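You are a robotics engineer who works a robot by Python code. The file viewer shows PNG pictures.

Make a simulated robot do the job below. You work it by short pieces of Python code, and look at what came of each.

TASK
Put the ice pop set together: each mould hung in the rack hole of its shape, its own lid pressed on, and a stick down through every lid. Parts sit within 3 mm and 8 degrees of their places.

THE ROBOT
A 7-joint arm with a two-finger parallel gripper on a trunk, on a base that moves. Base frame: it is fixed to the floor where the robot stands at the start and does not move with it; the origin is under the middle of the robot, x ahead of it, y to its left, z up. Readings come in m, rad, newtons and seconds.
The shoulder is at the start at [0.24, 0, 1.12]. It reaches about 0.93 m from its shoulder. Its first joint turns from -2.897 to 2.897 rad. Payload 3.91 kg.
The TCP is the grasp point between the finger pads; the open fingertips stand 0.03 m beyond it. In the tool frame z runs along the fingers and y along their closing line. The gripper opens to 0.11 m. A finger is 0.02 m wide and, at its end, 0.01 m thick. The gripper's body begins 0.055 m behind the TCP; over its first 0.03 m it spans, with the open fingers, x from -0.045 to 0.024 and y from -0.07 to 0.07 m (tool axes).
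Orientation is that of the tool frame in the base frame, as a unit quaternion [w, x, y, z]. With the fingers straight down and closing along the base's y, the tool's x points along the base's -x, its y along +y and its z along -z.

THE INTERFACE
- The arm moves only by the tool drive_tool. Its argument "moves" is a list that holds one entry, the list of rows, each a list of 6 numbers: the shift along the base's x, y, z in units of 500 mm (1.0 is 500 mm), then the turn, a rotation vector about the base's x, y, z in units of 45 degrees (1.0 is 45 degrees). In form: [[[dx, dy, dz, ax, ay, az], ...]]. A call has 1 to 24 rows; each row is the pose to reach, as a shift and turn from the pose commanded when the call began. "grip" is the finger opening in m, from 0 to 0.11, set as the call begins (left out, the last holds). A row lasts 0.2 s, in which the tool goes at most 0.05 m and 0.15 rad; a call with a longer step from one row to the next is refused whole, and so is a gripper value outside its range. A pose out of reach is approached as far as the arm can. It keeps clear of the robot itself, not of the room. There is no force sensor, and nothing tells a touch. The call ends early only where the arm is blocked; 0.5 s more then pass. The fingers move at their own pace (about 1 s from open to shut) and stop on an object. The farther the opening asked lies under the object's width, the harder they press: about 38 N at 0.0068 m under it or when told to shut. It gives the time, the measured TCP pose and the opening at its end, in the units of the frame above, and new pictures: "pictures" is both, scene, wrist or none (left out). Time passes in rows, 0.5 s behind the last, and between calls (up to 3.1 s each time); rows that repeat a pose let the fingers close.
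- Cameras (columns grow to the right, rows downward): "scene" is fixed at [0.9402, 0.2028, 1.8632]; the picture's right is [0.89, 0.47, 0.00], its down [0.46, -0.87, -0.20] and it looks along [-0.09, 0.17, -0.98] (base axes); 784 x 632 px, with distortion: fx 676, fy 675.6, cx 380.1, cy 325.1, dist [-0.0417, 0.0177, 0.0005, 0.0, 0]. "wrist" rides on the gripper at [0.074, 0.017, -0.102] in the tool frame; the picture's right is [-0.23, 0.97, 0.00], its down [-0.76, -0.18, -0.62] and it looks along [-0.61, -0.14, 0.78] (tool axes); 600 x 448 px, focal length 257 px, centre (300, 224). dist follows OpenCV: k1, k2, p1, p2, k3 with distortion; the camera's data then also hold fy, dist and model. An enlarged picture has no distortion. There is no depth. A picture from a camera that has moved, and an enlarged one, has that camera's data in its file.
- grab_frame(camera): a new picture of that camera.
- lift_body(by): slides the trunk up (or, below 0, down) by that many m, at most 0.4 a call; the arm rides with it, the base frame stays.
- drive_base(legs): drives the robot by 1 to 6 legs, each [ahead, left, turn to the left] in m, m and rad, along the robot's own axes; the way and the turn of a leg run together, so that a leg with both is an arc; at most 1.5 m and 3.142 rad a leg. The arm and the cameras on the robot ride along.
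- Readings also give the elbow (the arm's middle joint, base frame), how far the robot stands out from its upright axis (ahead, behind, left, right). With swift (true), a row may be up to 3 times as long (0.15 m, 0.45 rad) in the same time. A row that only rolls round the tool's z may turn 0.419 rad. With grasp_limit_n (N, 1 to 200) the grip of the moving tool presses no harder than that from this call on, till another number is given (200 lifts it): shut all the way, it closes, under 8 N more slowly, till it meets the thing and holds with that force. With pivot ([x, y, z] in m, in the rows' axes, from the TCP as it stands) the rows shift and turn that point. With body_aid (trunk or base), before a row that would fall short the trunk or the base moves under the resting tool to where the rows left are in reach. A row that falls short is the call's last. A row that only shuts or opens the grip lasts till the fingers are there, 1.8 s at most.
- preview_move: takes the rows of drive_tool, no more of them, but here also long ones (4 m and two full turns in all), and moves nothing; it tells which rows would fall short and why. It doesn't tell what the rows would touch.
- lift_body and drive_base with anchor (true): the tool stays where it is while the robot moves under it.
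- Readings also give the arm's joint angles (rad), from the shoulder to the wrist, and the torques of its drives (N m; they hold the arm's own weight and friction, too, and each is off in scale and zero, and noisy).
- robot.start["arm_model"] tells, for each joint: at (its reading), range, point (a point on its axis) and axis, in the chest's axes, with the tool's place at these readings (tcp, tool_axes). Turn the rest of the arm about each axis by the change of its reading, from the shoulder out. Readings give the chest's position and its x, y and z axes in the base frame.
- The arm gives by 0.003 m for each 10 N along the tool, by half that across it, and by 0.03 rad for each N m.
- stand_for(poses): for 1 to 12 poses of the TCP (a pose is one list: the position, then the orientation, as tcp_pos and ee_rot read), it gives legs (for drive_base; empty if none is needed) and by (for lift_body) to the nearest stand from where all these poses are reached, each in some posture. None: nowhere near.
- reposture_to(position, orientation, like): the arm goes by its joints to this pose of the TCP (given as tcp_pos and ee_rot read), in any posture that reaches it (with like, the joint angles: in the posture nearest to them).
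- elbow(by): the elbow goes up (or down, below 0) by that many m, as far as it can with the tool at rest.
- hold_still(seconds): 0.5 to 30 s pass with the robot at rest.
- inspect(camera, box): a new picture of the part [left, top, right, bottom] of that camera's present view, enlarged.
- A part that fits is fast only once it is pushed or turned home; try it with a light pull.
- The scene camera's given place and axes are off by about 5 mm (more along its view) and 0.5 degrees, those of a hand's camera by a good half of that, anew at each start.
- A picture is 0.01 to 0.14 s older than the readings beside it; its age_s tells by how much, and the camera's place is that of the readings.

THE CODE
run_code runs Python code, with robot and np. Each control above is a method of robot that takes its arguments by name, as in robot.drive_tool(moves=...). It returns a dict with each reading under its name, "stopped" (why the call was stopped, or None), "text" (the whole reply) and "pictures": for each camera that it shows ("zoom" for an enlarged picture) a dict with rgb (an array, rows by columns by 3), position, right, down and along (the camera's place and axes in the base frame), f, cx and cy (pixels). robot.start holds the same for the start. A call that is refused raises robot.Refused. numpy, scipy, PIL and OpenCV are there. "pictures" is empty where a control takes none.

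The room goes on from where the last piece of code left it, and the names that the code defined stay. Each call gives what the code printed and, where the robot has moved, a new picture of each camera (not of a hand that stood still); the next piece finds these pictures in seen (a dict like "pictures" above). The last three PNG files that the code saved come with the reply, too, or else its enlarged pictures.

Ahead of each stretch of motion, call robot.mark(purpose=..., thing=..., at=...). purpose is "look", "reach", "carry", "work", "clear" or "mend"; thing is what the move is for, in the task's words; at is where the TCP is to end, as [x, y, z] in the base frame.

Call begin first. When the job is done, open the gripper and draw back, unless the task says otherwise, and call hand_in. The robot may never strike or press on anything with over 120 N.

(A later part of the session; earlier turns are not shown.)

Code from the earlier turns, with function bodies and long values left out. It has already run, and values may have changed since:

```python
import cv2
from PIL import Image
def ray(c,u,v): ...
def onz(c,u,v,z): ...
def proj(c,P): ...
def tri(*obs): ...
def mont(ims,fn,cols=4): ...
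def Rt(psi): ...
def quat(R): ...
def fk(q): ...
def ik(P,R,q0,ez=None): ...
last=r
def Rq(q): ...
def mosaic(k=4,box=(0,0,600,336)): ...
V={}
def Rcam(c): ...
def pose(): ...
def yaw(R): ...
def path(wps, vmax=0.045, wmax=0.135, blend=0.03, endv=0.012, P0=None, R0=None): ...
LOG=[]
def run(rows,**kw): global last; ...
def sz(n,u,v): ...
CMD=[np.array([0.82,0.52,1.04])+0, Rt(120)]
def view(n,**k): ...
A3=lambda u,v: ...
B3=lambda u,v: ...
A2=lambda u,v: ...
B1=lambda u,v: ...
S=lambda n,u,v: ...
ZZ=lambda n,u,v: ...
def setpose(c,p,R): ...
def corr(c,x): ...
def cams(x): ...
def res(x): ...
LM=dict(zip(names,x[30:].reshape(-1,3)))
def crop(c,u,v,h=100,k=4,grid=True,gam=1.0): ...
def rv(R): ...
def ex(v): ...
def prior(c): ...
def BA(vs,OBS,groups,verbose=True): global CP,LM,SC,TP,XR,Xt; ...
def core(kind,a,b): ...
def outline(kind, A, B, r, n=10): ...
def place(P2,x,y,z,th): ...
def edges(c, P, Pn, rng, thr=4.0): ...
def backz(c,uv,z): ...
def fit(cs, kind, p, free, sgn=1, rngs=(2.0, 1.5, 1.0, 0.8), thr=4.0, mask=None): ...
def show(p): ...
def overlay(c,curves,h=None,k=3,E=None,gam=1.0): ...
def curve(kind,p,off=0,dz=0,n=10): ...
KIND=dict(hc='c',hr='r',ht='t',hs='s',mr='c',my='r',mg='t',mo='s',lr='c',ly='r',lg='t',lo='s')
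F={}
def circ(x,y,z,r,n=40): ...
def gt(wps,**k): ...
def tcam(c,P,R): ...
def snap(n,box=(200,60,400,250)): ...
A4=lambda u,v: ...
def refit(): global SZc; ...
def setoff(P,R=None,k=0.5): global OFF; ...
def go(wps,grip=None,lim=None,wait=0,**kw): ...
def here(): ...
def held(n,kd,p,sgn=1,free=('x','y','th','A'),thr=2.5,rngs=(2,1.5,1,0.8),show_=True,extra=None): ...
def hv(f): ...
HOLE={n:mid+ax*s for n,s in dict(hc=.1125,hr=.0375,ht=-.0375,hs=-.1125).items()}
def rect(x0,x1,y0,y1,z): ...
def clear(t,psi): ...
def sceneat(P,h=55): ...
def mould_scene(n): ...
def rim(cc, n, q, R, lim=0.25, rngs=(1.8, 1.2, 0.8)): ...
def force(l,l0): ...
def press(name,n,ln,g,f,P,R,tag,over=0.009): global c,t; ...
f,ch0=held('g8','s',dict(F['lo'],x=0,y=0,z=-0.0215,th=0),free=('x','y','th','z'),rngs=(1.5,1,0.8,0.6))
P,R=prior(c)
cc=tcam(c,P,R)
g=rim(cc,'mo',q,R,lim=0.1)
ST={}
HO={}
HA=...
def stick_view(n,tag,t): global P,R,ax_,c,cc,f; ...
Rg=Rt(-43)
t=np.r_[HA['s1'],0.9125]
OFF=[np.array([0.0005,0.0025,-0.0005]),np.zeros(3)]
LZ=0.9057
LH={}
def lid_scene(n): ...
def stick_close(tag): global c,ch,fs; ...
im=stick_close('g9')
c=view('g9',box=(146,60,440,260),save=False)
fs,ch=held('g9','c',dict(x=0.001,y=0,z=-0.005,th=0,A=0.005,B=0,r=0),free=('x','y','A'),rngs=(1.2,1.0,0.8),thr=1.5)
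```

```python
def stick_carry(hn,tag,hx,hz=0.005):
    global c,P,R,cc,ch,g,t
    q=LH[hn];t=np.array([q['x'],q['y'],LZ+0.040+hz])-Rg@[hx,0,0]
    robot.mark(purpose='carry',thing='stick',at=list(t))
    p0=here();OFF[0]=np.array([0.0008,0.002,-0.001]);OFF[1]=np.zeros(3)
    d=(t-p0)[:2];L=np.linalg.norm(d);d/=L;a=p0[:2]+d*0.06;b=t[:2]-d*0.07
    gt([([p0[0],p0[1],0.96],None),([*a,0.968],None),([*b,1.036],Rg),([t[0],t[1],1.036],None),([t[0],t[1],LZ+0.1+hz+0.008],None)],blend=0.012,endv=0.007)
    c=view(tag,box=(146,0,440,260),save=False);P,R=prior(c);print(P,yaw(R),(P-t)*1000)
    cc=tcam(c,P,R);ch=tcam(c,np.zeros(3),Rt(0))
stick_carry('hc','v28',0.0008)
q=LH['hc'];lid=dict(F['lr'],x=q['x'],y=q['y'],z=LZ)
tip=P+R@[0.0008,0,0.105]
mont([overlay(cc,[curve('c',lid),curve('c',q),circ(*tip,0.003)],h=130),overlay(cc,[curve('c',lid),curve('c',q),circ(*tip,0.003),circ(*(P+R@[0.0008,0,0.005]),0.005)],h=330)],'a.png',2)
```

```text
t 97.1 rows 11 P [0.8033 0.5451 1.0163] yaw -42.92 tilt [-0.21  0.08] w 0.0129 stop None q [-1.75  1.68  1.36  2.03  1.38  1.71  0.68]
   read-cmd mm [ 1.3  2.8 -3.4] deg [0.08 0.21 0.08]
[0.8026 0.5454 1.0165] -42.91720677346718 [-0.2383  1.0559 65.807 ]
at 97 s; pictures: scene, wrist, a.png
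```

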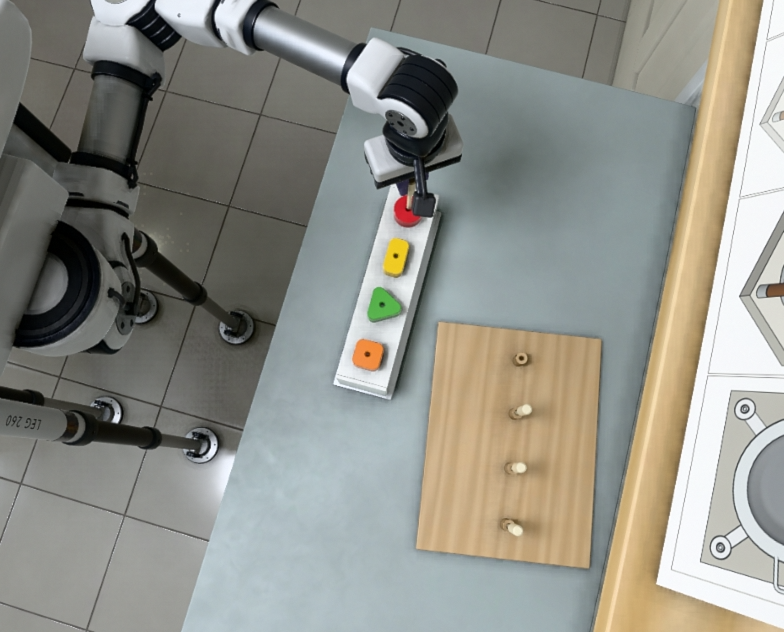

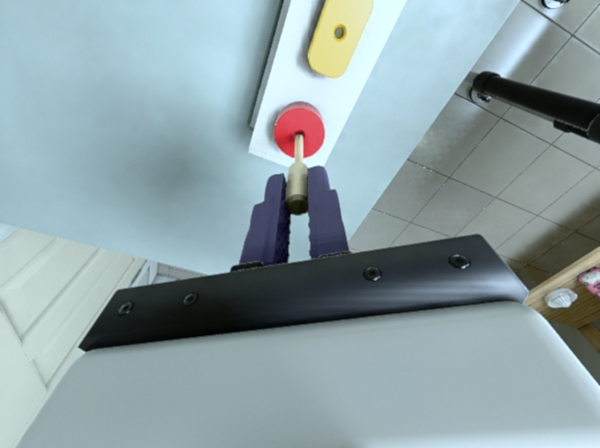

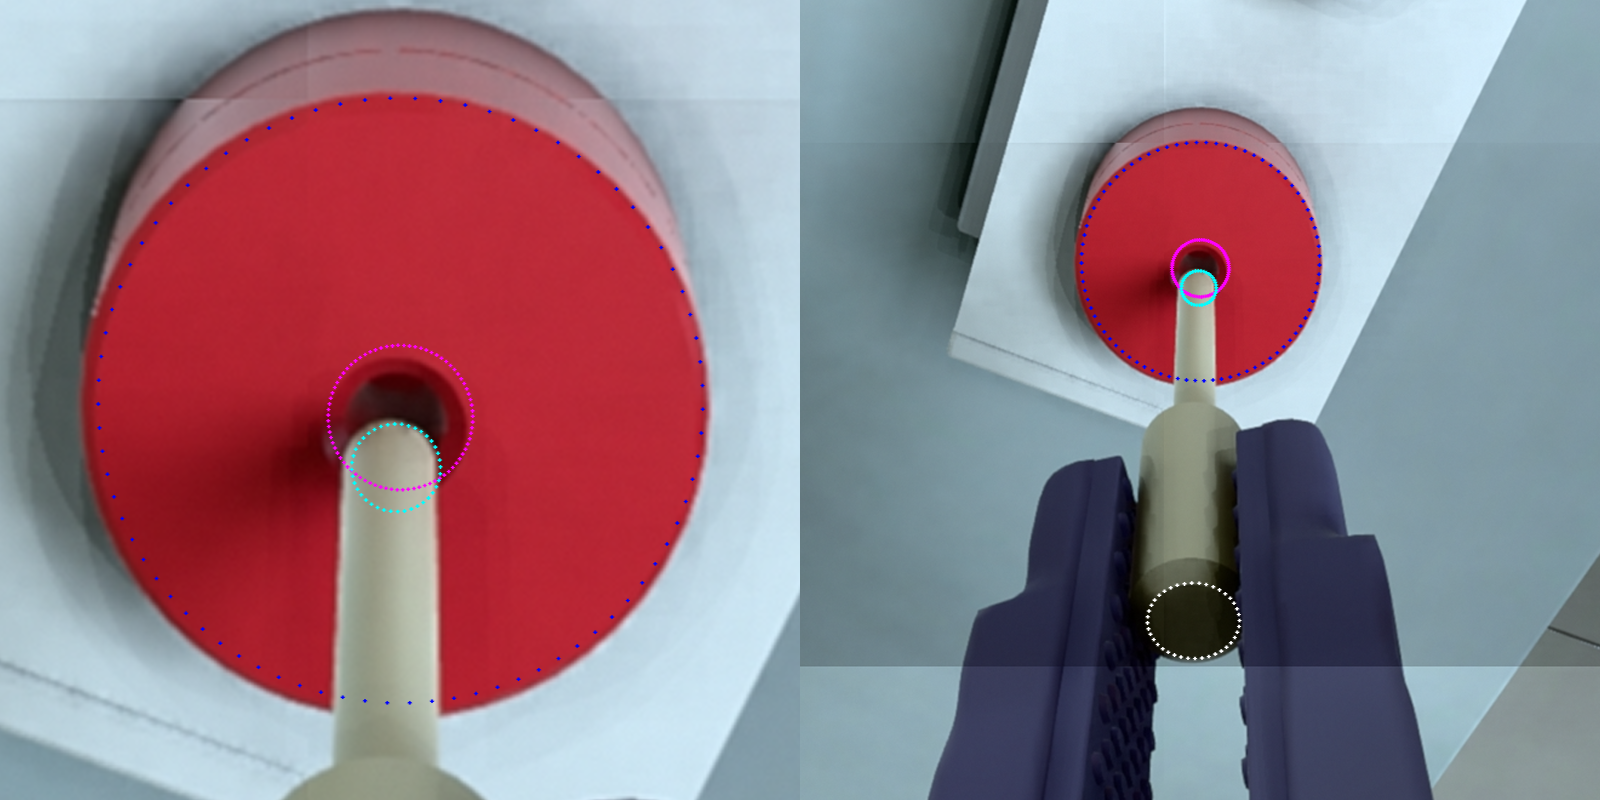

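```python
def lid_wrist(hn,ln,th):
    q=LH[hn];g=fit([cc],KIND[ln],dict(F[ln],x=q['x'],y=q['y'],z=LZ,th=th),['x','y','A']+([] if ln=='lr' else['th'])+(['B'] if ln=='ly' else[]),rngs=(2,1.5,1,0.8),thr=2.5);print('lid',show(g),R.T@np.array([g['x']-q['x'],g['y']-q['y'],0])*1000)
    return g
def stick_in(g,tipt,tag,over=0.005):
    global c,P,R,t
    tip=P+R@tipt;d=np.array([g['x'],g['y'],0])-tip;d[2]=0;print('shift',d*1000)
    t=np.r_[(P+d)[:2],LZ+tipt[2]-0.060]
    robot.mark(purpose='work',thing='stick',at=list(t))
    dz=t[2]-over-P[2];zs=[-0.002,-0.007,-0.014,-0.026,-0.040,dz+0.018,dz+0.009,dz+0.003,dz]
    rows=np.array([[d[0]/.5,d[1]/.5,z/.5,0,0,0] for z in zs]);run(rows);CMD[0]=CMD[0]+rows[-1,:3]*.5
    print('force',force(LOG[-1],LOG[-2]))
    c=view(tag,box=(146,60,440,260),save=False);P,R=prior(c);print('at',(P-t)*1000)
    Image.fromarray(cv2.resize(c['rgb'][150:750,300:950],None,fx=1.6,fy=1.6,interpolation=cv2.INTER_CUBIC)).save('a.png')
g=lid_wrist('hc','lr',0)
stick_in(g,np.array([0.0011,-0.0003,0.105]),'v29')
s=sceneat(HOLE['hc']+[0,0,0.03],35);Image.fromarray(s['rgb']).save('b.png')
```

```text
lid x=803.42 y=544.39 z=905.70 th=0.00 A=21.53 B=21.00 r=8.00 med=0.04 n=78.00 [-0.3678 -0.4548  0.0009]
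shift [ 0.1257 -0.6609  0.    ]
t 99.1 rows 9 P [0.8018 0.5448 0.9493] yaw -42.92 tilt [-0.06  0.15] w 0.0129 stop None q [-1.76  1.61  1.49  2.06  1.5   1.63  0.67]
force [-1.1624 -2.6975 -4.6548]
at [-1.1954  0.3729 -0.8694]
at 99 s; pictures: scene, wrist, a.png, b.png
```

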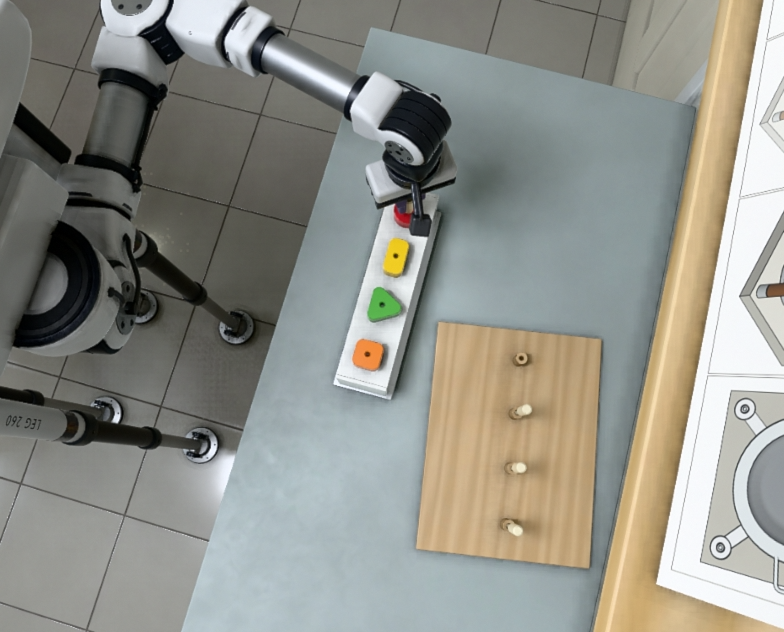

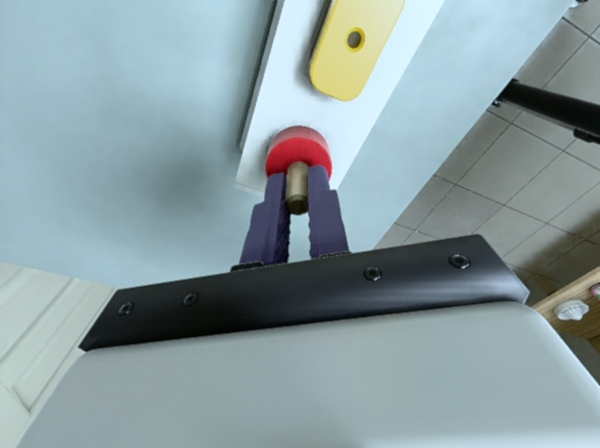

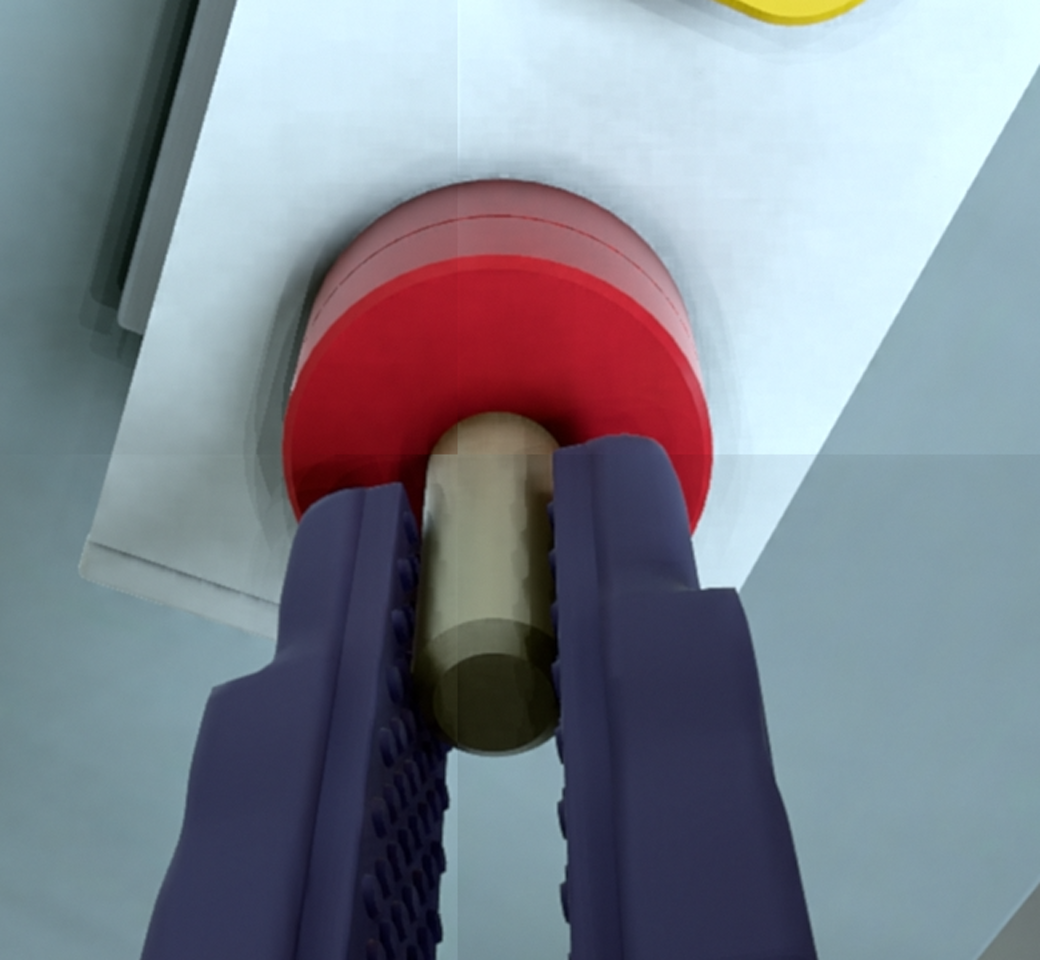

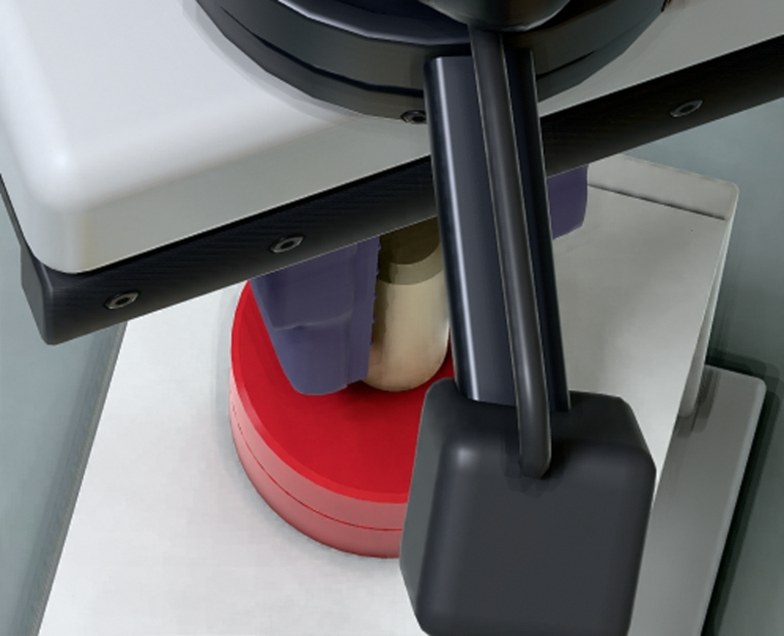

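```python
def seat_check(tag,ln,th):
    c=V[tag];ch=tcam(c,np.zeros(3),Rt(0));kd=KIND[ln]
    g=fit([ch],kd,dict(F[ln],x=0.001,y=0,z=-0.044,th=th),['x','y']+([] if kd=='c' else['th']),rngs=(1.5,1,0.7),thr=2.0,mask=lambda P2,N2:place(P2,0,0,0,th)[:,0]>-0.004);print('lid',show(g))
    return overlay(ch,[curve(kd,g),circ(g['x'],g['y'],g['z'],0.007),circ(g['x'],g['y'],g['z']+0.040,0.005)],h=200)
mont([seat_check('v29','lr',0)],'a.png',1)
for l in LOG[-3:]:print(l['joint torques'],l['tcp_pos'])
```

```text
lid x=1.82 y=0.01 z=-44.00 th=0.00 A=20.76 B=21.00 r=8.00 med=0.03 n=41.00
[-1.28, 17.87, -7.19, 0.25, -0.15, 0.01, -0.08] [1.0565, 0.4362, 0.9119]
[-0.95, 14.63, -6.31, -1.58, -0.18, -0.12, -0.14] [0.8033, 0.5451, 1.0163]
[-1.28, 12.49, -4.75, -0.01, -0.12, -0.24, -0.11] [0.8018, 0.5448, 0.9493]
at 99 s; pictures: a.png
```

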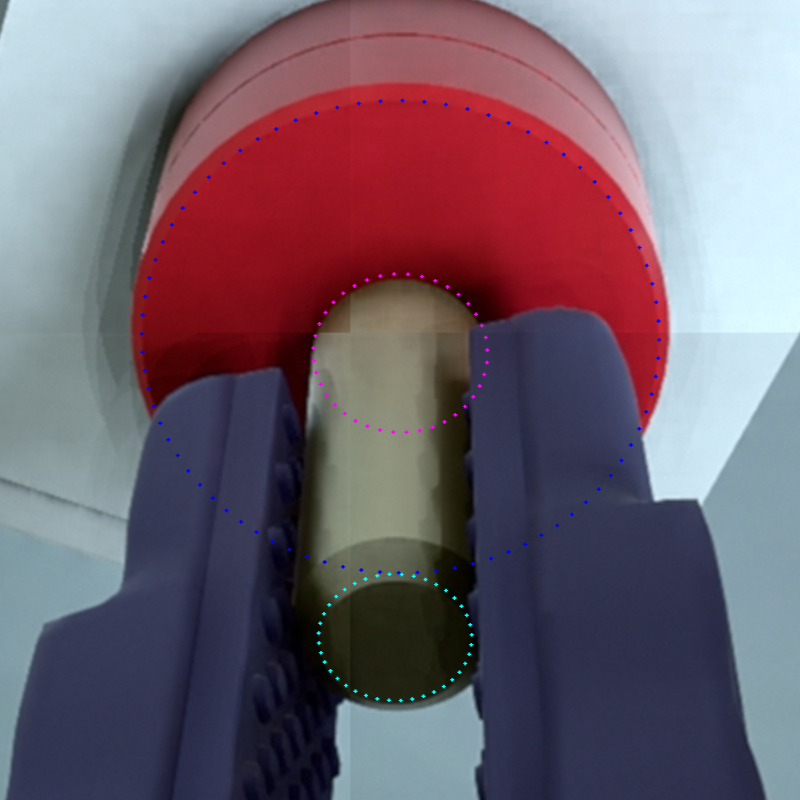

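```python
go([(CMD[0]-[0,0,0.005],None)],vmax=0.005,endv=0.005)
print(force(LOG[-1],LOG[-3]))
c=view('v30',box=(146,60,440,260),save=False);print((prior(c)[0]-t)*1000)
i1=seat_check('v30','lr',0)
go([(CMD[0]+[0,0,0.013],None)],vmax=0.008,endv=0.005)
c=view('v31',box=(146,60,440,260),save=False);print((prior(c)[0]-t)*1000)
mont([i1,seat_check('v31','lr',0)],'a.png',2)
mont([V[k]['rgb'][150:750,300:950] for k in['v29','v30','v31']],'b.png',3)
```

```text
t 99.8 rows 2 P [0.8017 0.5447 0.9493] yaw -42.92 tilt [-0.02  0.26] w 0.0129 stop None q [-1.76  1.61  1.49  2.06  1.51  1.62  0.67]
   read-cmd mm [-0.4  3.   5.4] deg [0.26 0.02 0.08]
[ -2.1479  -2.5459 -16.1396]
[-1.2912  0.2738 -0.8795]
lid x=1.81 y=0.01 z=-44.00 th=0.00 A=20.76 B=21.00 r=8.00 med=0.03 n=42.00
t 100.7 rows 3 P [0.8021 0.544  0.9542] yaw -42.92 tilt [-0.06  0.15] w 0.0129 stop None q [-1.76  1.61  1.48  2.06  1.49  1.63  0.66]
   read-cmd mm [-0.   2.3 -2.7] deg [0.15 0.06 0.08]
[-0.4285 -0.9797  4.4529]
lid x=2.69 y=-0.04 z=-44.00 th=0.00 A=20.76 B=21.00 r=8.00 med=0.11 n=38.00
at 101 s; pictures: scene, wrist, a.png, b.png
```

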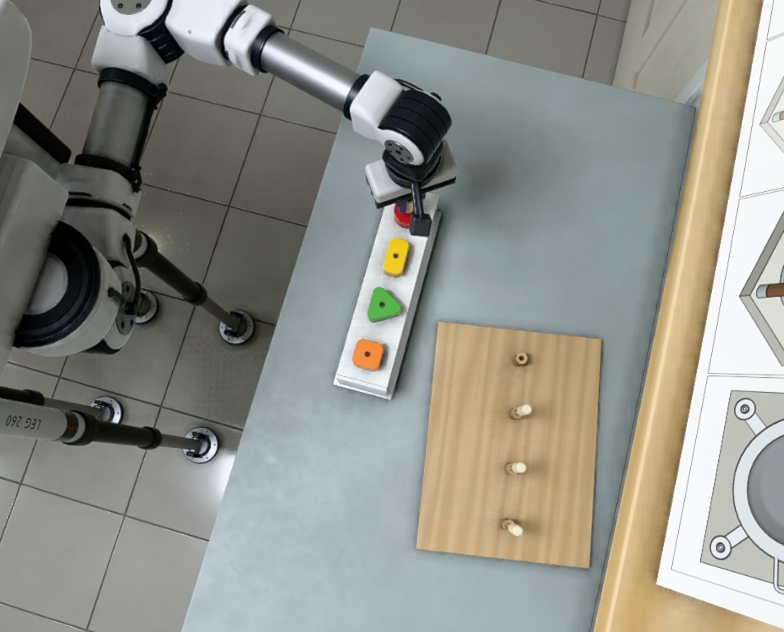

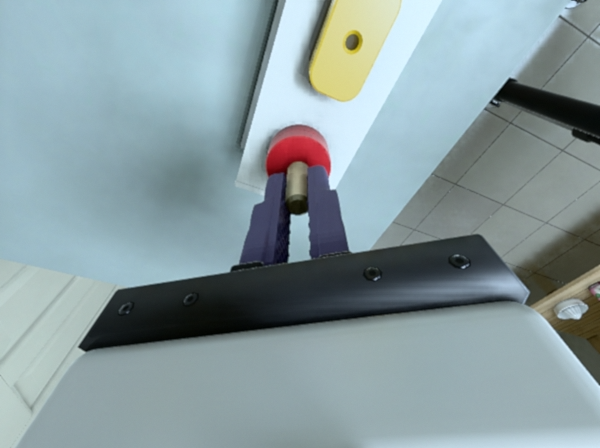

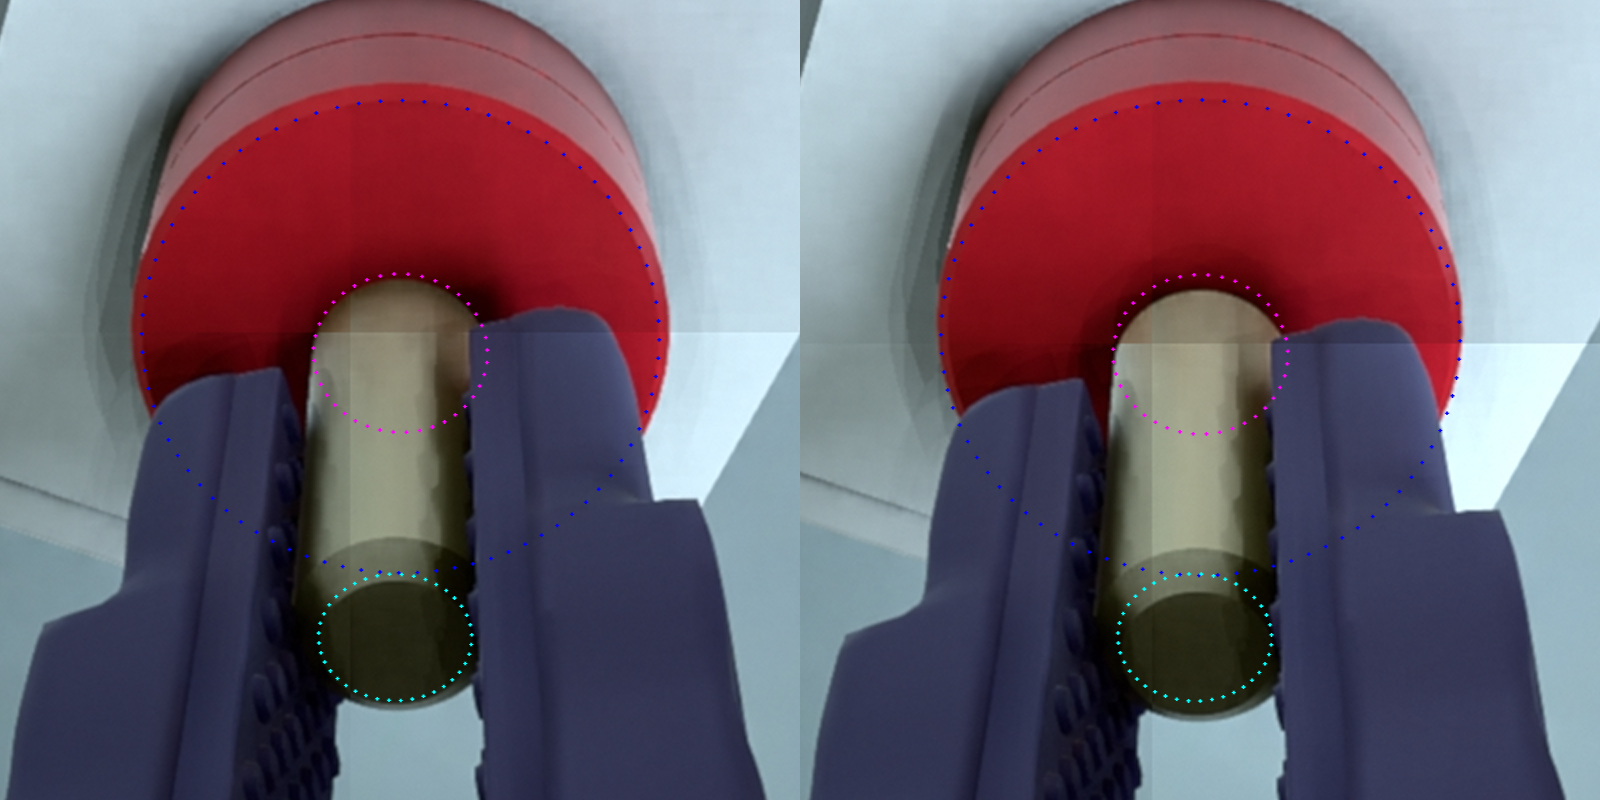

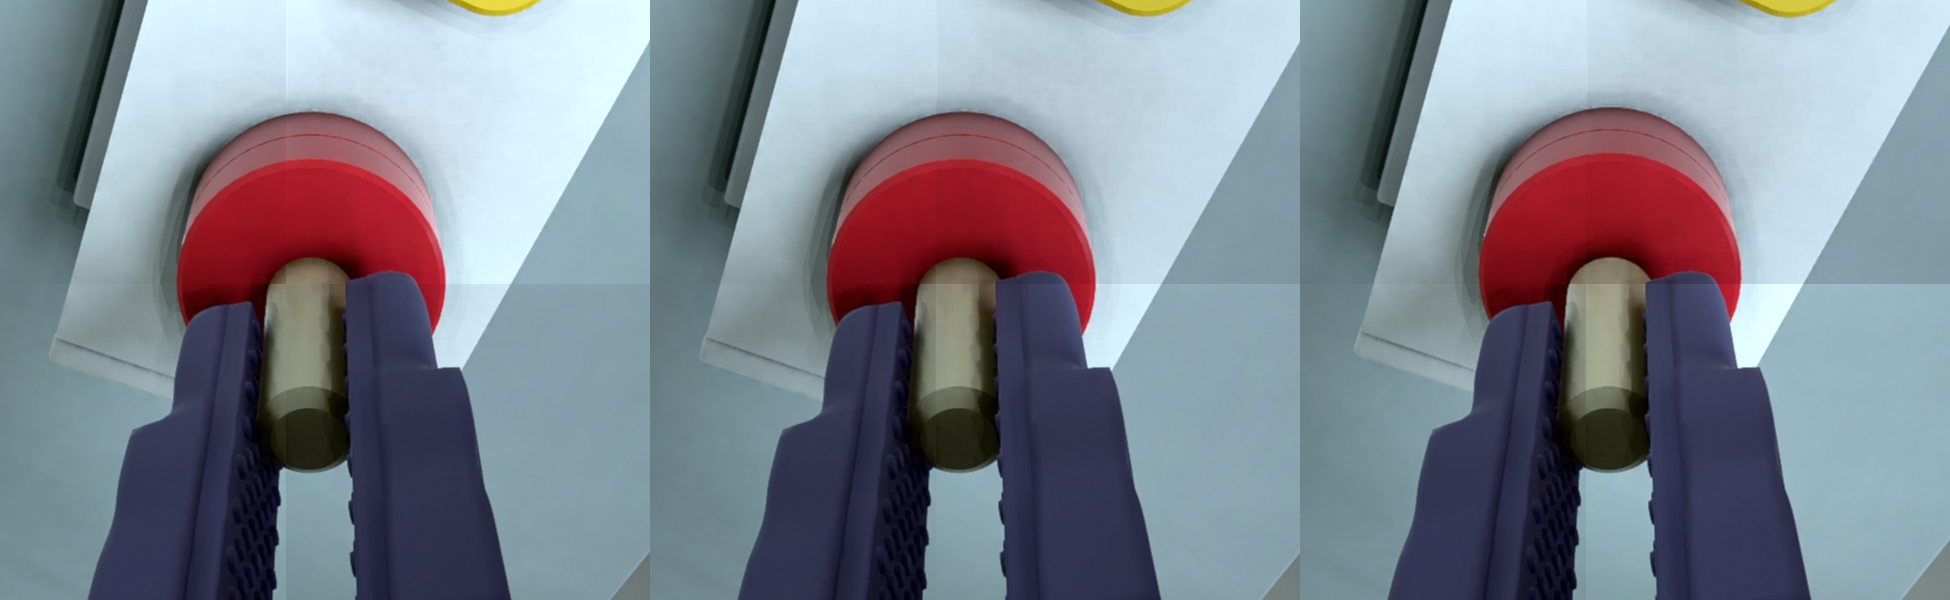

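```python
ims=[]
for n in['s2','s3','s4']:
    s=sceneat(LM[n]-[0,0,0.04],45);o=ST[n];u,v=proj(s,[o['x'],o['y'],o['z']])[0]
    im=s['rgb'].astype(int);mk=(im.min(2)>=im[int(v)-40:int(v)+40,int(u)-40:int(u)+40].min(2).max()-14).astype(np.uint8)
    mk=cv2.morphologyEx(mk,cv2.MORPH_OPEN,np.ones((15,15),np.uint8));nl,lb,stt,ce=cv2.connectedComponentsWithStats(mk);j=1+np.argmin(np.linalg.norm(ce[1:]-[u,v],axis=1))
    p=onz(s,*ce[j],o['z']);ST[n]=fit([s],'c',dict(o,x=p[0],y=p[1]),['x','y','A'],rngs=(1.5,1,0.7),thr=2.5)
    away=(LM[n]-SC[0])[:2];away/=np.linalg.norm(away)
    q=fit([s],'c',dict(x=HA[n][0]-0.0005,y=HA[n][1]+0.0005,z=0.8366,th=0,A=0.0088,B=0,r=0),['x','y'],rngs=(2.5,1.5,1,0.6),thr=1.5,mask=lambda P2,N2:N2@away<0.4)
    d=np.array([ST[n]['x']-q['x'],ST[n]['y']-q['y']])
    print(n,show(ST[n]),'holder moved',(np.array([q['x'],q['y']])-HA[n])*1000,q['med'],'lean',d*1000,np.degrees(np.arctan2(d[1],d[0])).round());HO[n]=q
    ims.append(overlay(s,[curve('c',q),curve('c',ST[n])],h=150,k=1.5))
mont(ims,'a.png',3)
```

```text
s2 x=1085.72 y=356.02 z=906.56 th=0.00 A=5.00 B=0.00 r=0.00 med=0.03 n=58.00 holder moved [-1.421  -0.1598] 0.09641241179549866 lean [0.239 0.375] 57.0
s3 x=1111.77 y=279.24 z=906.56 th=0.00 A=6.20 B=0.00 r=0.00 med=0.12 n=61.00 holder moved [-1.1865  0.1531] 0.07552805964814077 lean [-3.3459  0.7863] 167.0
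s4 x=1145.18 y=201.21 z=906.54 th=0.00 A=5.00 B=0.00 r=0.00 med=0.02 n=59.00 holder moved [-0.9417  0.1756] 0.06425252836935942 lean [0.3202 0.2375] 37.0
at 101 s; pictures: a.png
```

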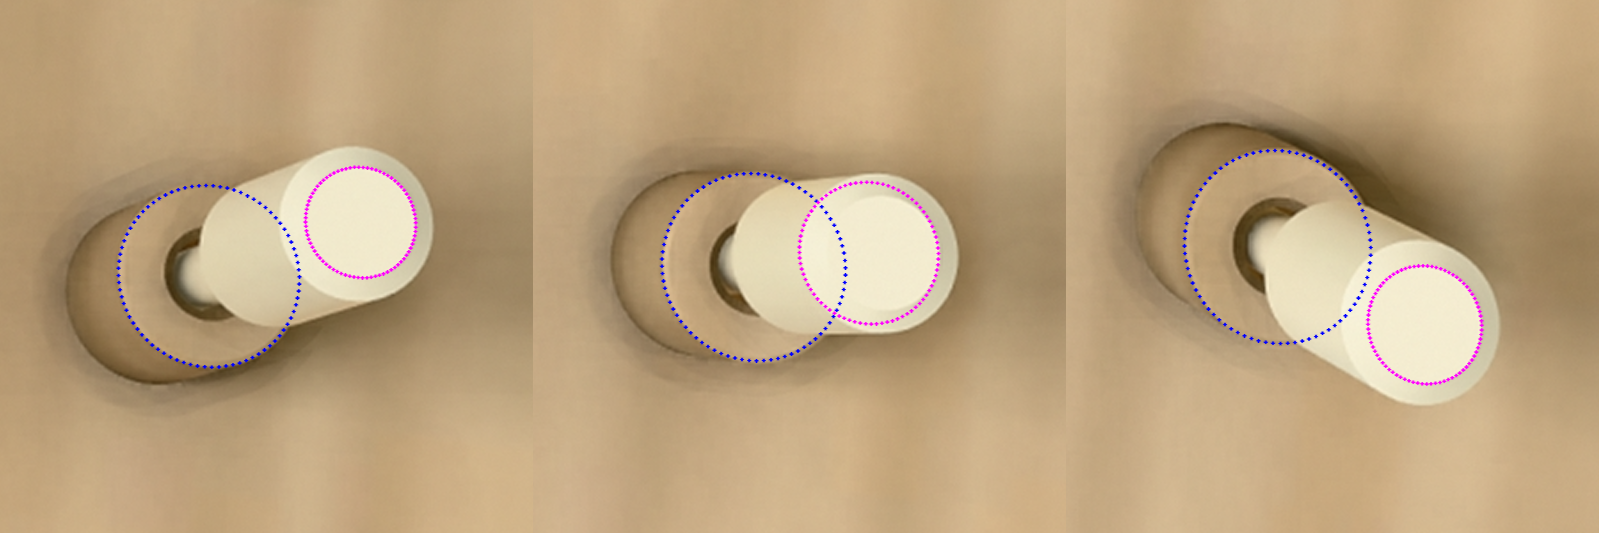

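```python
for n in['s2','s3','s4']:HA[n]=np.array([HO[n]['x'],HO[n]['y']])
s=sceneat(LM['s3']-[0,0,0.04],45);ST['s3']=fit([s],'c',dict(ST['s3'],x=1.1129,y=0.2791,A=0.005),['x','y'],rngs=(0.8,0.6),thr=1.5);print(show(ST['s3']))
def gv(ups,wps,grip=None,**kw):
    # straight up by the listed heights first, then the rounded path
    v=np.array([[0,0,u/.5,0,0,0] for u in ups]);w=[(np.array(p)-OFF[0],None if R_ is None else ex(-OFF[1])@R_) for p,R_ in wps]
    rows=np.r_[v,path(w,P0=CMD[0]+[0,0,ups[-1]],R0=CMD[1],**kw)+v[-1]]
    r=run(rows,**({} if grip is None else dict(grip=grip)))
    CMD[0]=CMD[0]+rows[-1,:3]*0.5;CMD[1]=ex(rows[-1,3:]*np.pi/4)@CMD[1]
    print('   read-cmd mm',((pose()[0]-CMD[0])*1000).round(1));return r
go([(CMD[0]-[0,0,0.0052],None)],vmax=0.008,endv=0.006)
robot.mark(purpose='clear',thing='stick',at=list(t))
go([],grip=0.034,wait=1)
def to_stick(n,tag):
    global t
    t=np.r_[HA[n],0.9125];robot.mark(purpose='reach',thing='stick',at=list(t))
    OFF[0]=np.array([0.0008,0.0015,-0.001]);OFF[1]=np.zeros(3);p0=here();d=(t-p0)[:2];d/=np.linalg.norm(d)
    gv([0.018,0.042],[([*(p0[:2]+d*0.06),0.992],None),([*(t[:2]-d*0.06),0.962],Rg),([t[0],t[1],0.957],None),([t[0],t[1],0.94],None),(t,None)],blend=0.008,endv=0.008)
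    stick_view(n,tag,t)
to_stick('s2','v32')
```

```text
x=1112.92 y=279.84 z=906.56 th=0.00 A=5.00 B=0.00 r=0.00 med=0.04 n=68.00
t 101.3 rows 1 P [0.8009 0.5448 0.9503] yaw -42.92 tilt [-0.06  0.15] w 0.0129 stop None q [-1.77  1.61  1.49  2.07  1.5   1.62  0.67]
   read-cmd mm [-1.2  3.1 -1.4] deg [0.15 0.06 0.08]
t 102.1 rows 1 P [0.8009 0.5448 0.9504] yaw -42.92 tilt [-0.06  0.15] w 0.0336 stop None q [-1.77  1.61  1.49  2.07  1.5   1.62  0.67]
   read-cmd mm [-1.2  3.1 -1.3] deg [0.15 0.06 0.08]
t 105.2 rows 13 P [1.0845 0.3563 0.9143] yaw -42.92 tilt [-0.06  0.15] w 0.0336 stop None q [-0.87  1.62  1.61  1.59  1.52  1.53  0.25]
   read-cmd mm [-0.2  2.2  0.8]
[1.084  0.3565 0.9147] -42.957114125691334 [-1.5257  0.8333  2.2113]
x=1084.38 y=358.01 z=906.56 th=0.00 A=5.05 B=0.00 r=0.00 med=0.03 n=78.00
top in tool [-0.7106 -1.4067  8.1586] axis in tool [-0.6522 -0.9791]
at 105 s; pictures: scene, wrist, a.png
```

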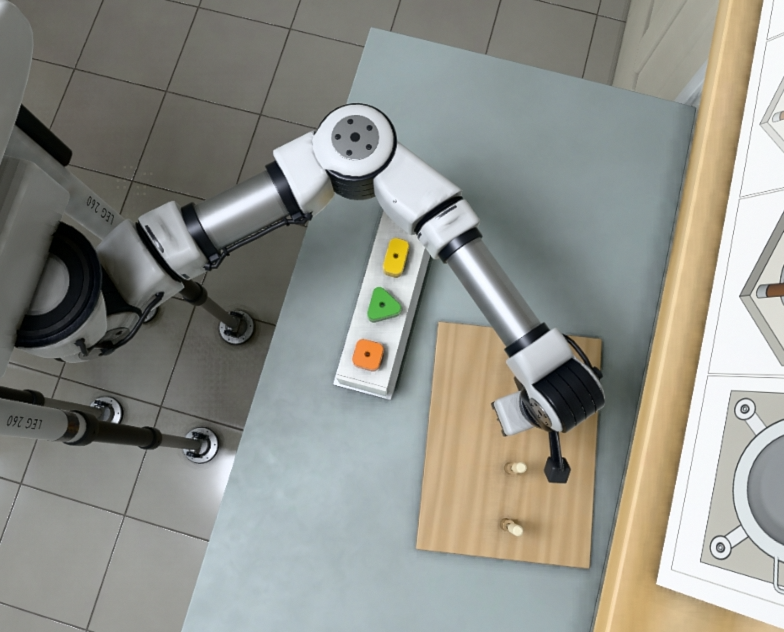

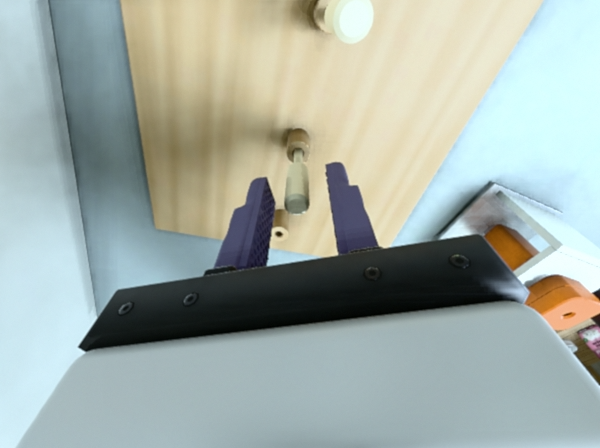

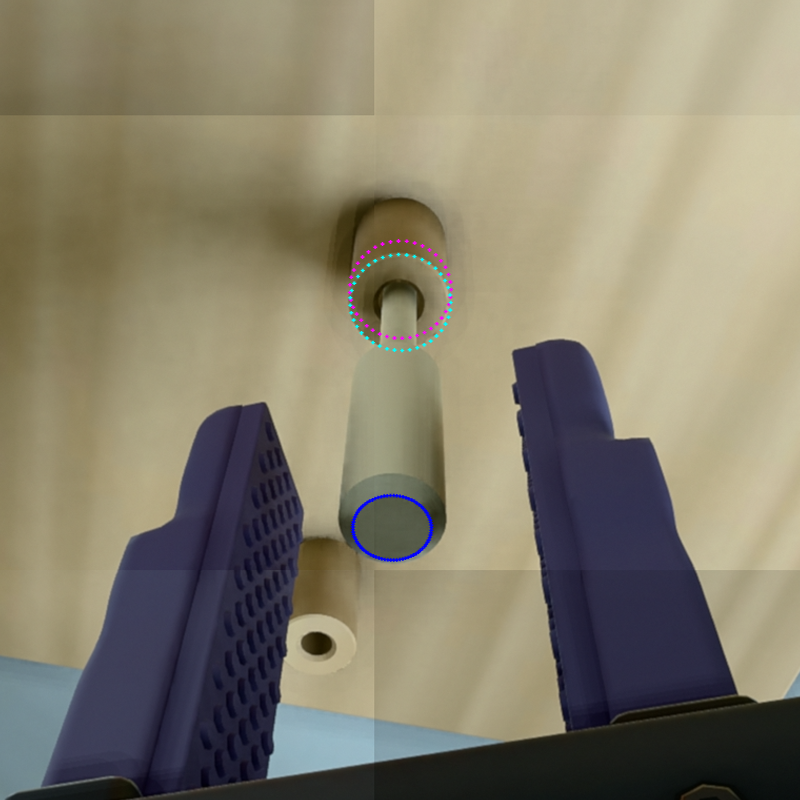

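```python
def stick_close(tag,dx=0.0):
    global c,fs,ch,HZ
    HZ=min(P[2]-f['z'],0.0055)
    d=np.r_[ax_,f['z']+HZ]+R@[dx,0,0]-P
    run(np.array([[*(d/.5),0,0,0]]*2),grip=0.0,grasp_limit_n=25);CMD[0]=CMD[0]+d
    if last['gripper_width']>0.0142: go([],grip=0.0,wait=1)
    c=view(tag,box=(146,60,440,260),save=False);P2,R2=prior(c);setoff(P2)
    fs,ch=held(tag,'c',dict(x=0,y=0,z=-HZ,th=0,A=0.005,B=0,r=0),free=('x','y'),rngs=(1.5,1.2,0.8),thr=1.5)
    assert 0.011<last['gripper_width']<0.0142
def stick_carry(hn,tag,hx,hz):
    global c,P,R,cc,ch,t
    q=LH[hn];t=np.array([q['x'],q['y'],LZ+0.040+hz])-Rg@[hx,0,0]
    robot.mark(purpose='carry',thing='stick',at=list(t))
    OFF[0]=np.array([0.0008,0.0025,-0.002]);OFF[1]=np.zeros(3);p0=here()
    d=(t-p0)[:2];L=np.linalg.norm(d);d/=L;a=p0[:2]+d*0.06;b=t[:2]-d*0.07
    gv([0.012,0.032,0.048],[([*a,0.968],None),([*b,1.036],Rg),([t[0],t[1],1.036],None),([t[0],t[1],LZ+0.1+hz+0.008],None)],blend=0.012,endv=0.007)
    c=view(tag,box=(146,0,440,260),save=False);P,R=prior(c);print(P,yaw(R),(P-t)*1000)
    cc=tcam(c,P,R);ch=tcam(c,np.zeros(3),Rt(0))
def tip_fit(hx,hz):
    # rounded end of the shaft against the lid, and the shaft's two flanks
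    q=fit([ch],'c',dict(x=hx,y=0,z=-hz-0.099,th=0,A=0.0031,B=0,r=0),['x','y'],rngs=(1.8,1.2,0.8),thr=8,mask=lambda P2,N2:N2[:,0]>0.05);print('tip',show(q));return hv(q)+[0,0,0.001]
LH['hr'].update(x=0.8201,y=0.4708,A=0.00495)
stick_close('g10',0.0003)
stick_carry('hr','v33',fs['x'],HZ)
g=lid_wrist('hr','ly',102.3);tp=tip_fit(fs['x'],HZ)
def tipshow(ln): mont([overlay(cc,[curve(KIND[ln],g),circ(g['x'],g['y'],LZ,0.005),circ(*(P+R@(tp-[0,0,0.001])),0.0031)],h=150),overlay(ch,[curve('c',fs),circ(tp[0],-tp[1],-tp[2]+0.001,0.0031)],h=300)],'a.png',2)
tipshow('ly')
```

```text
t 106.1 rows 2 P [1.0856 0.3567 0.9104] yaw -42.92 tilt [-0.06  0.15] w 0.0156 stop None q [-0.86  1.61  1.61  1.59  1.53  1.53  0.25]
t 106.5 rows 1 P [1.0856 0.3567 0.9104] yaw -42.92 tilt [-0.06  0.15] w 0.0129 stop None q [-0.86  1.61  1.61  1.59  1.53  1.53  0.25]
   read-cmd mm [ 0.5  1.6 -0.4] deg [0.15 0.06 0.08]
held x=-1.59 y=0.51 z=-5.50 th=0.00 A=5.00 B=0.00 r=0.00 med=0.09 n=79.00
t 109.6 rows 13 P [0.8224 0.4692 1.0209] yaw -42.92 tilt [-0.06  0.15] w 0.0128 stop None q [-1.69  1.75  1.34  2.17  1.3   1.66  0.46]
   read-cmd mm [ 1.9  2.  -0.3]
[0.8213 0.4693 1.0211] -42.976390473035934 [ 0.0796 -0.4017 69.8912]
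lid x=819.81 y=470.68 z=905.70 th=102.50 A=25.34 B=14.20 r=8.75 med=0.07 n=61.00 [-0.1348  0.2831 -0.0001]
tip x=-1.04 y=0.06 z=-104.50 th=0.00 A=3.10 B=0.00 r=0.00 med=0.03 n=39.00
at 110 s; pictures: scene, wrist, a.png
```

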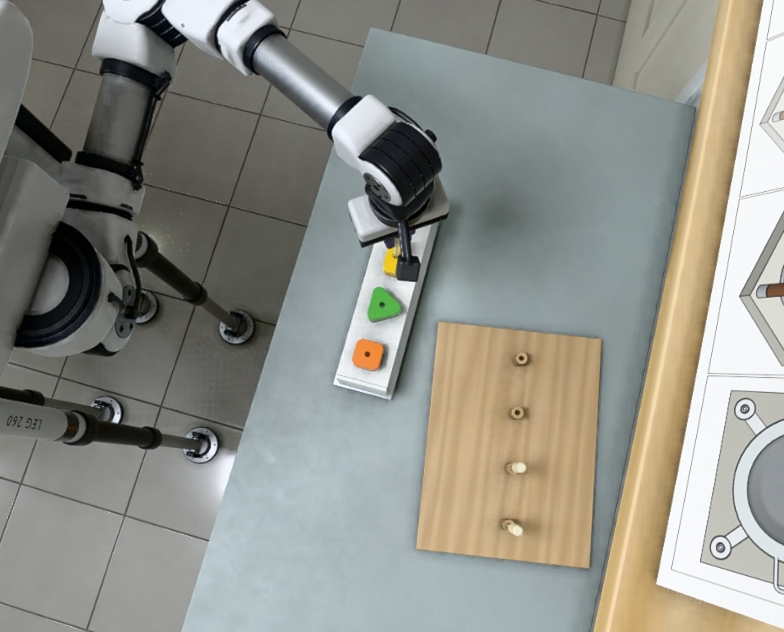

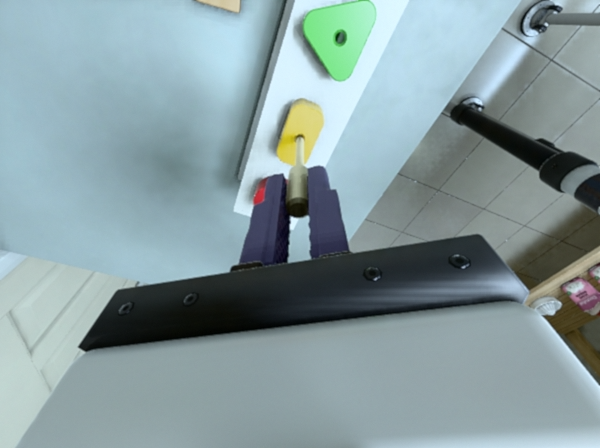

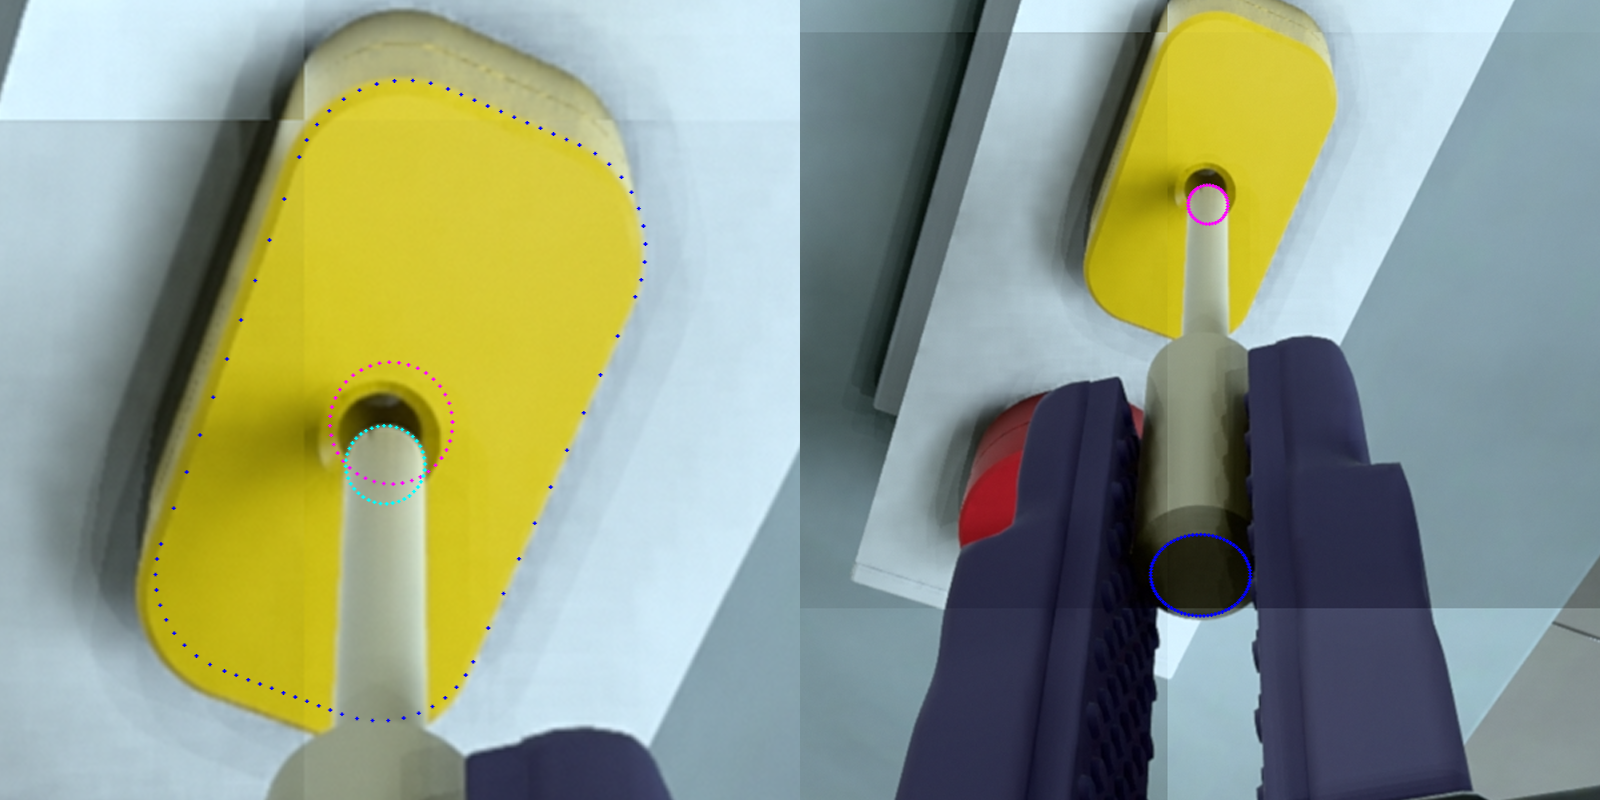

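```python
def hole_wrist(p0):
    g=fit([cc],'c',dict(x=p0[0],y=p0[1],z=LZ,th=0,A=0.00495,B=0,r=0),['x','y'],sgn=-1,rngs=(0.9,0.6),thr=2.0,mask=lambda P2,N2:N2@R[:2,0]>-0.3);print('hole',show(g));return g
p0=np.array([g['x'],g['y'],LZ])+R@[-0.00135,-0.001,0]
g=dict(g,**{k:v for k,v in hole_wrist(p0).items() if k in'xy'});print(R.T@(np.array([g['x'],g['y'],LZ])-p0)*1000)
tipshow('ly');im0=np.array(Image.open('a.png'))
assert np.linalg.norm(np.array([g['x'],g['y']])-p0[:2])<0.0007
tp=np.array([-0.0007,-0.0001,0.1045])
stick_in(g,tp,'v34',over=0.004)
Image.fromarray(im0).save('b.png')
```

```text
hole x=819.79 y=472.42 z=905.70 th=0.00 A=4.95 B=0.00 r=0.00 med=0.03 n=48.00
[ 0.1574 -0.2569  0.0042]
shift [-1.0342  2.2955  0.    ]
t 111.5 rows 9 P [0.8205 0.4711 0.9497] yaw -42.92 tilt [-0.06  0.15] w 0.0128 stop None q [-1.69  1.67  1.51  2.22  1.46  1.57  0.44]
force [-1.4623 -1.7242 -8.0118]
at [-0.6324 -0.5664 -0.5358]
at 112 s; pictures: scene, wrist, a.png, b.png
```

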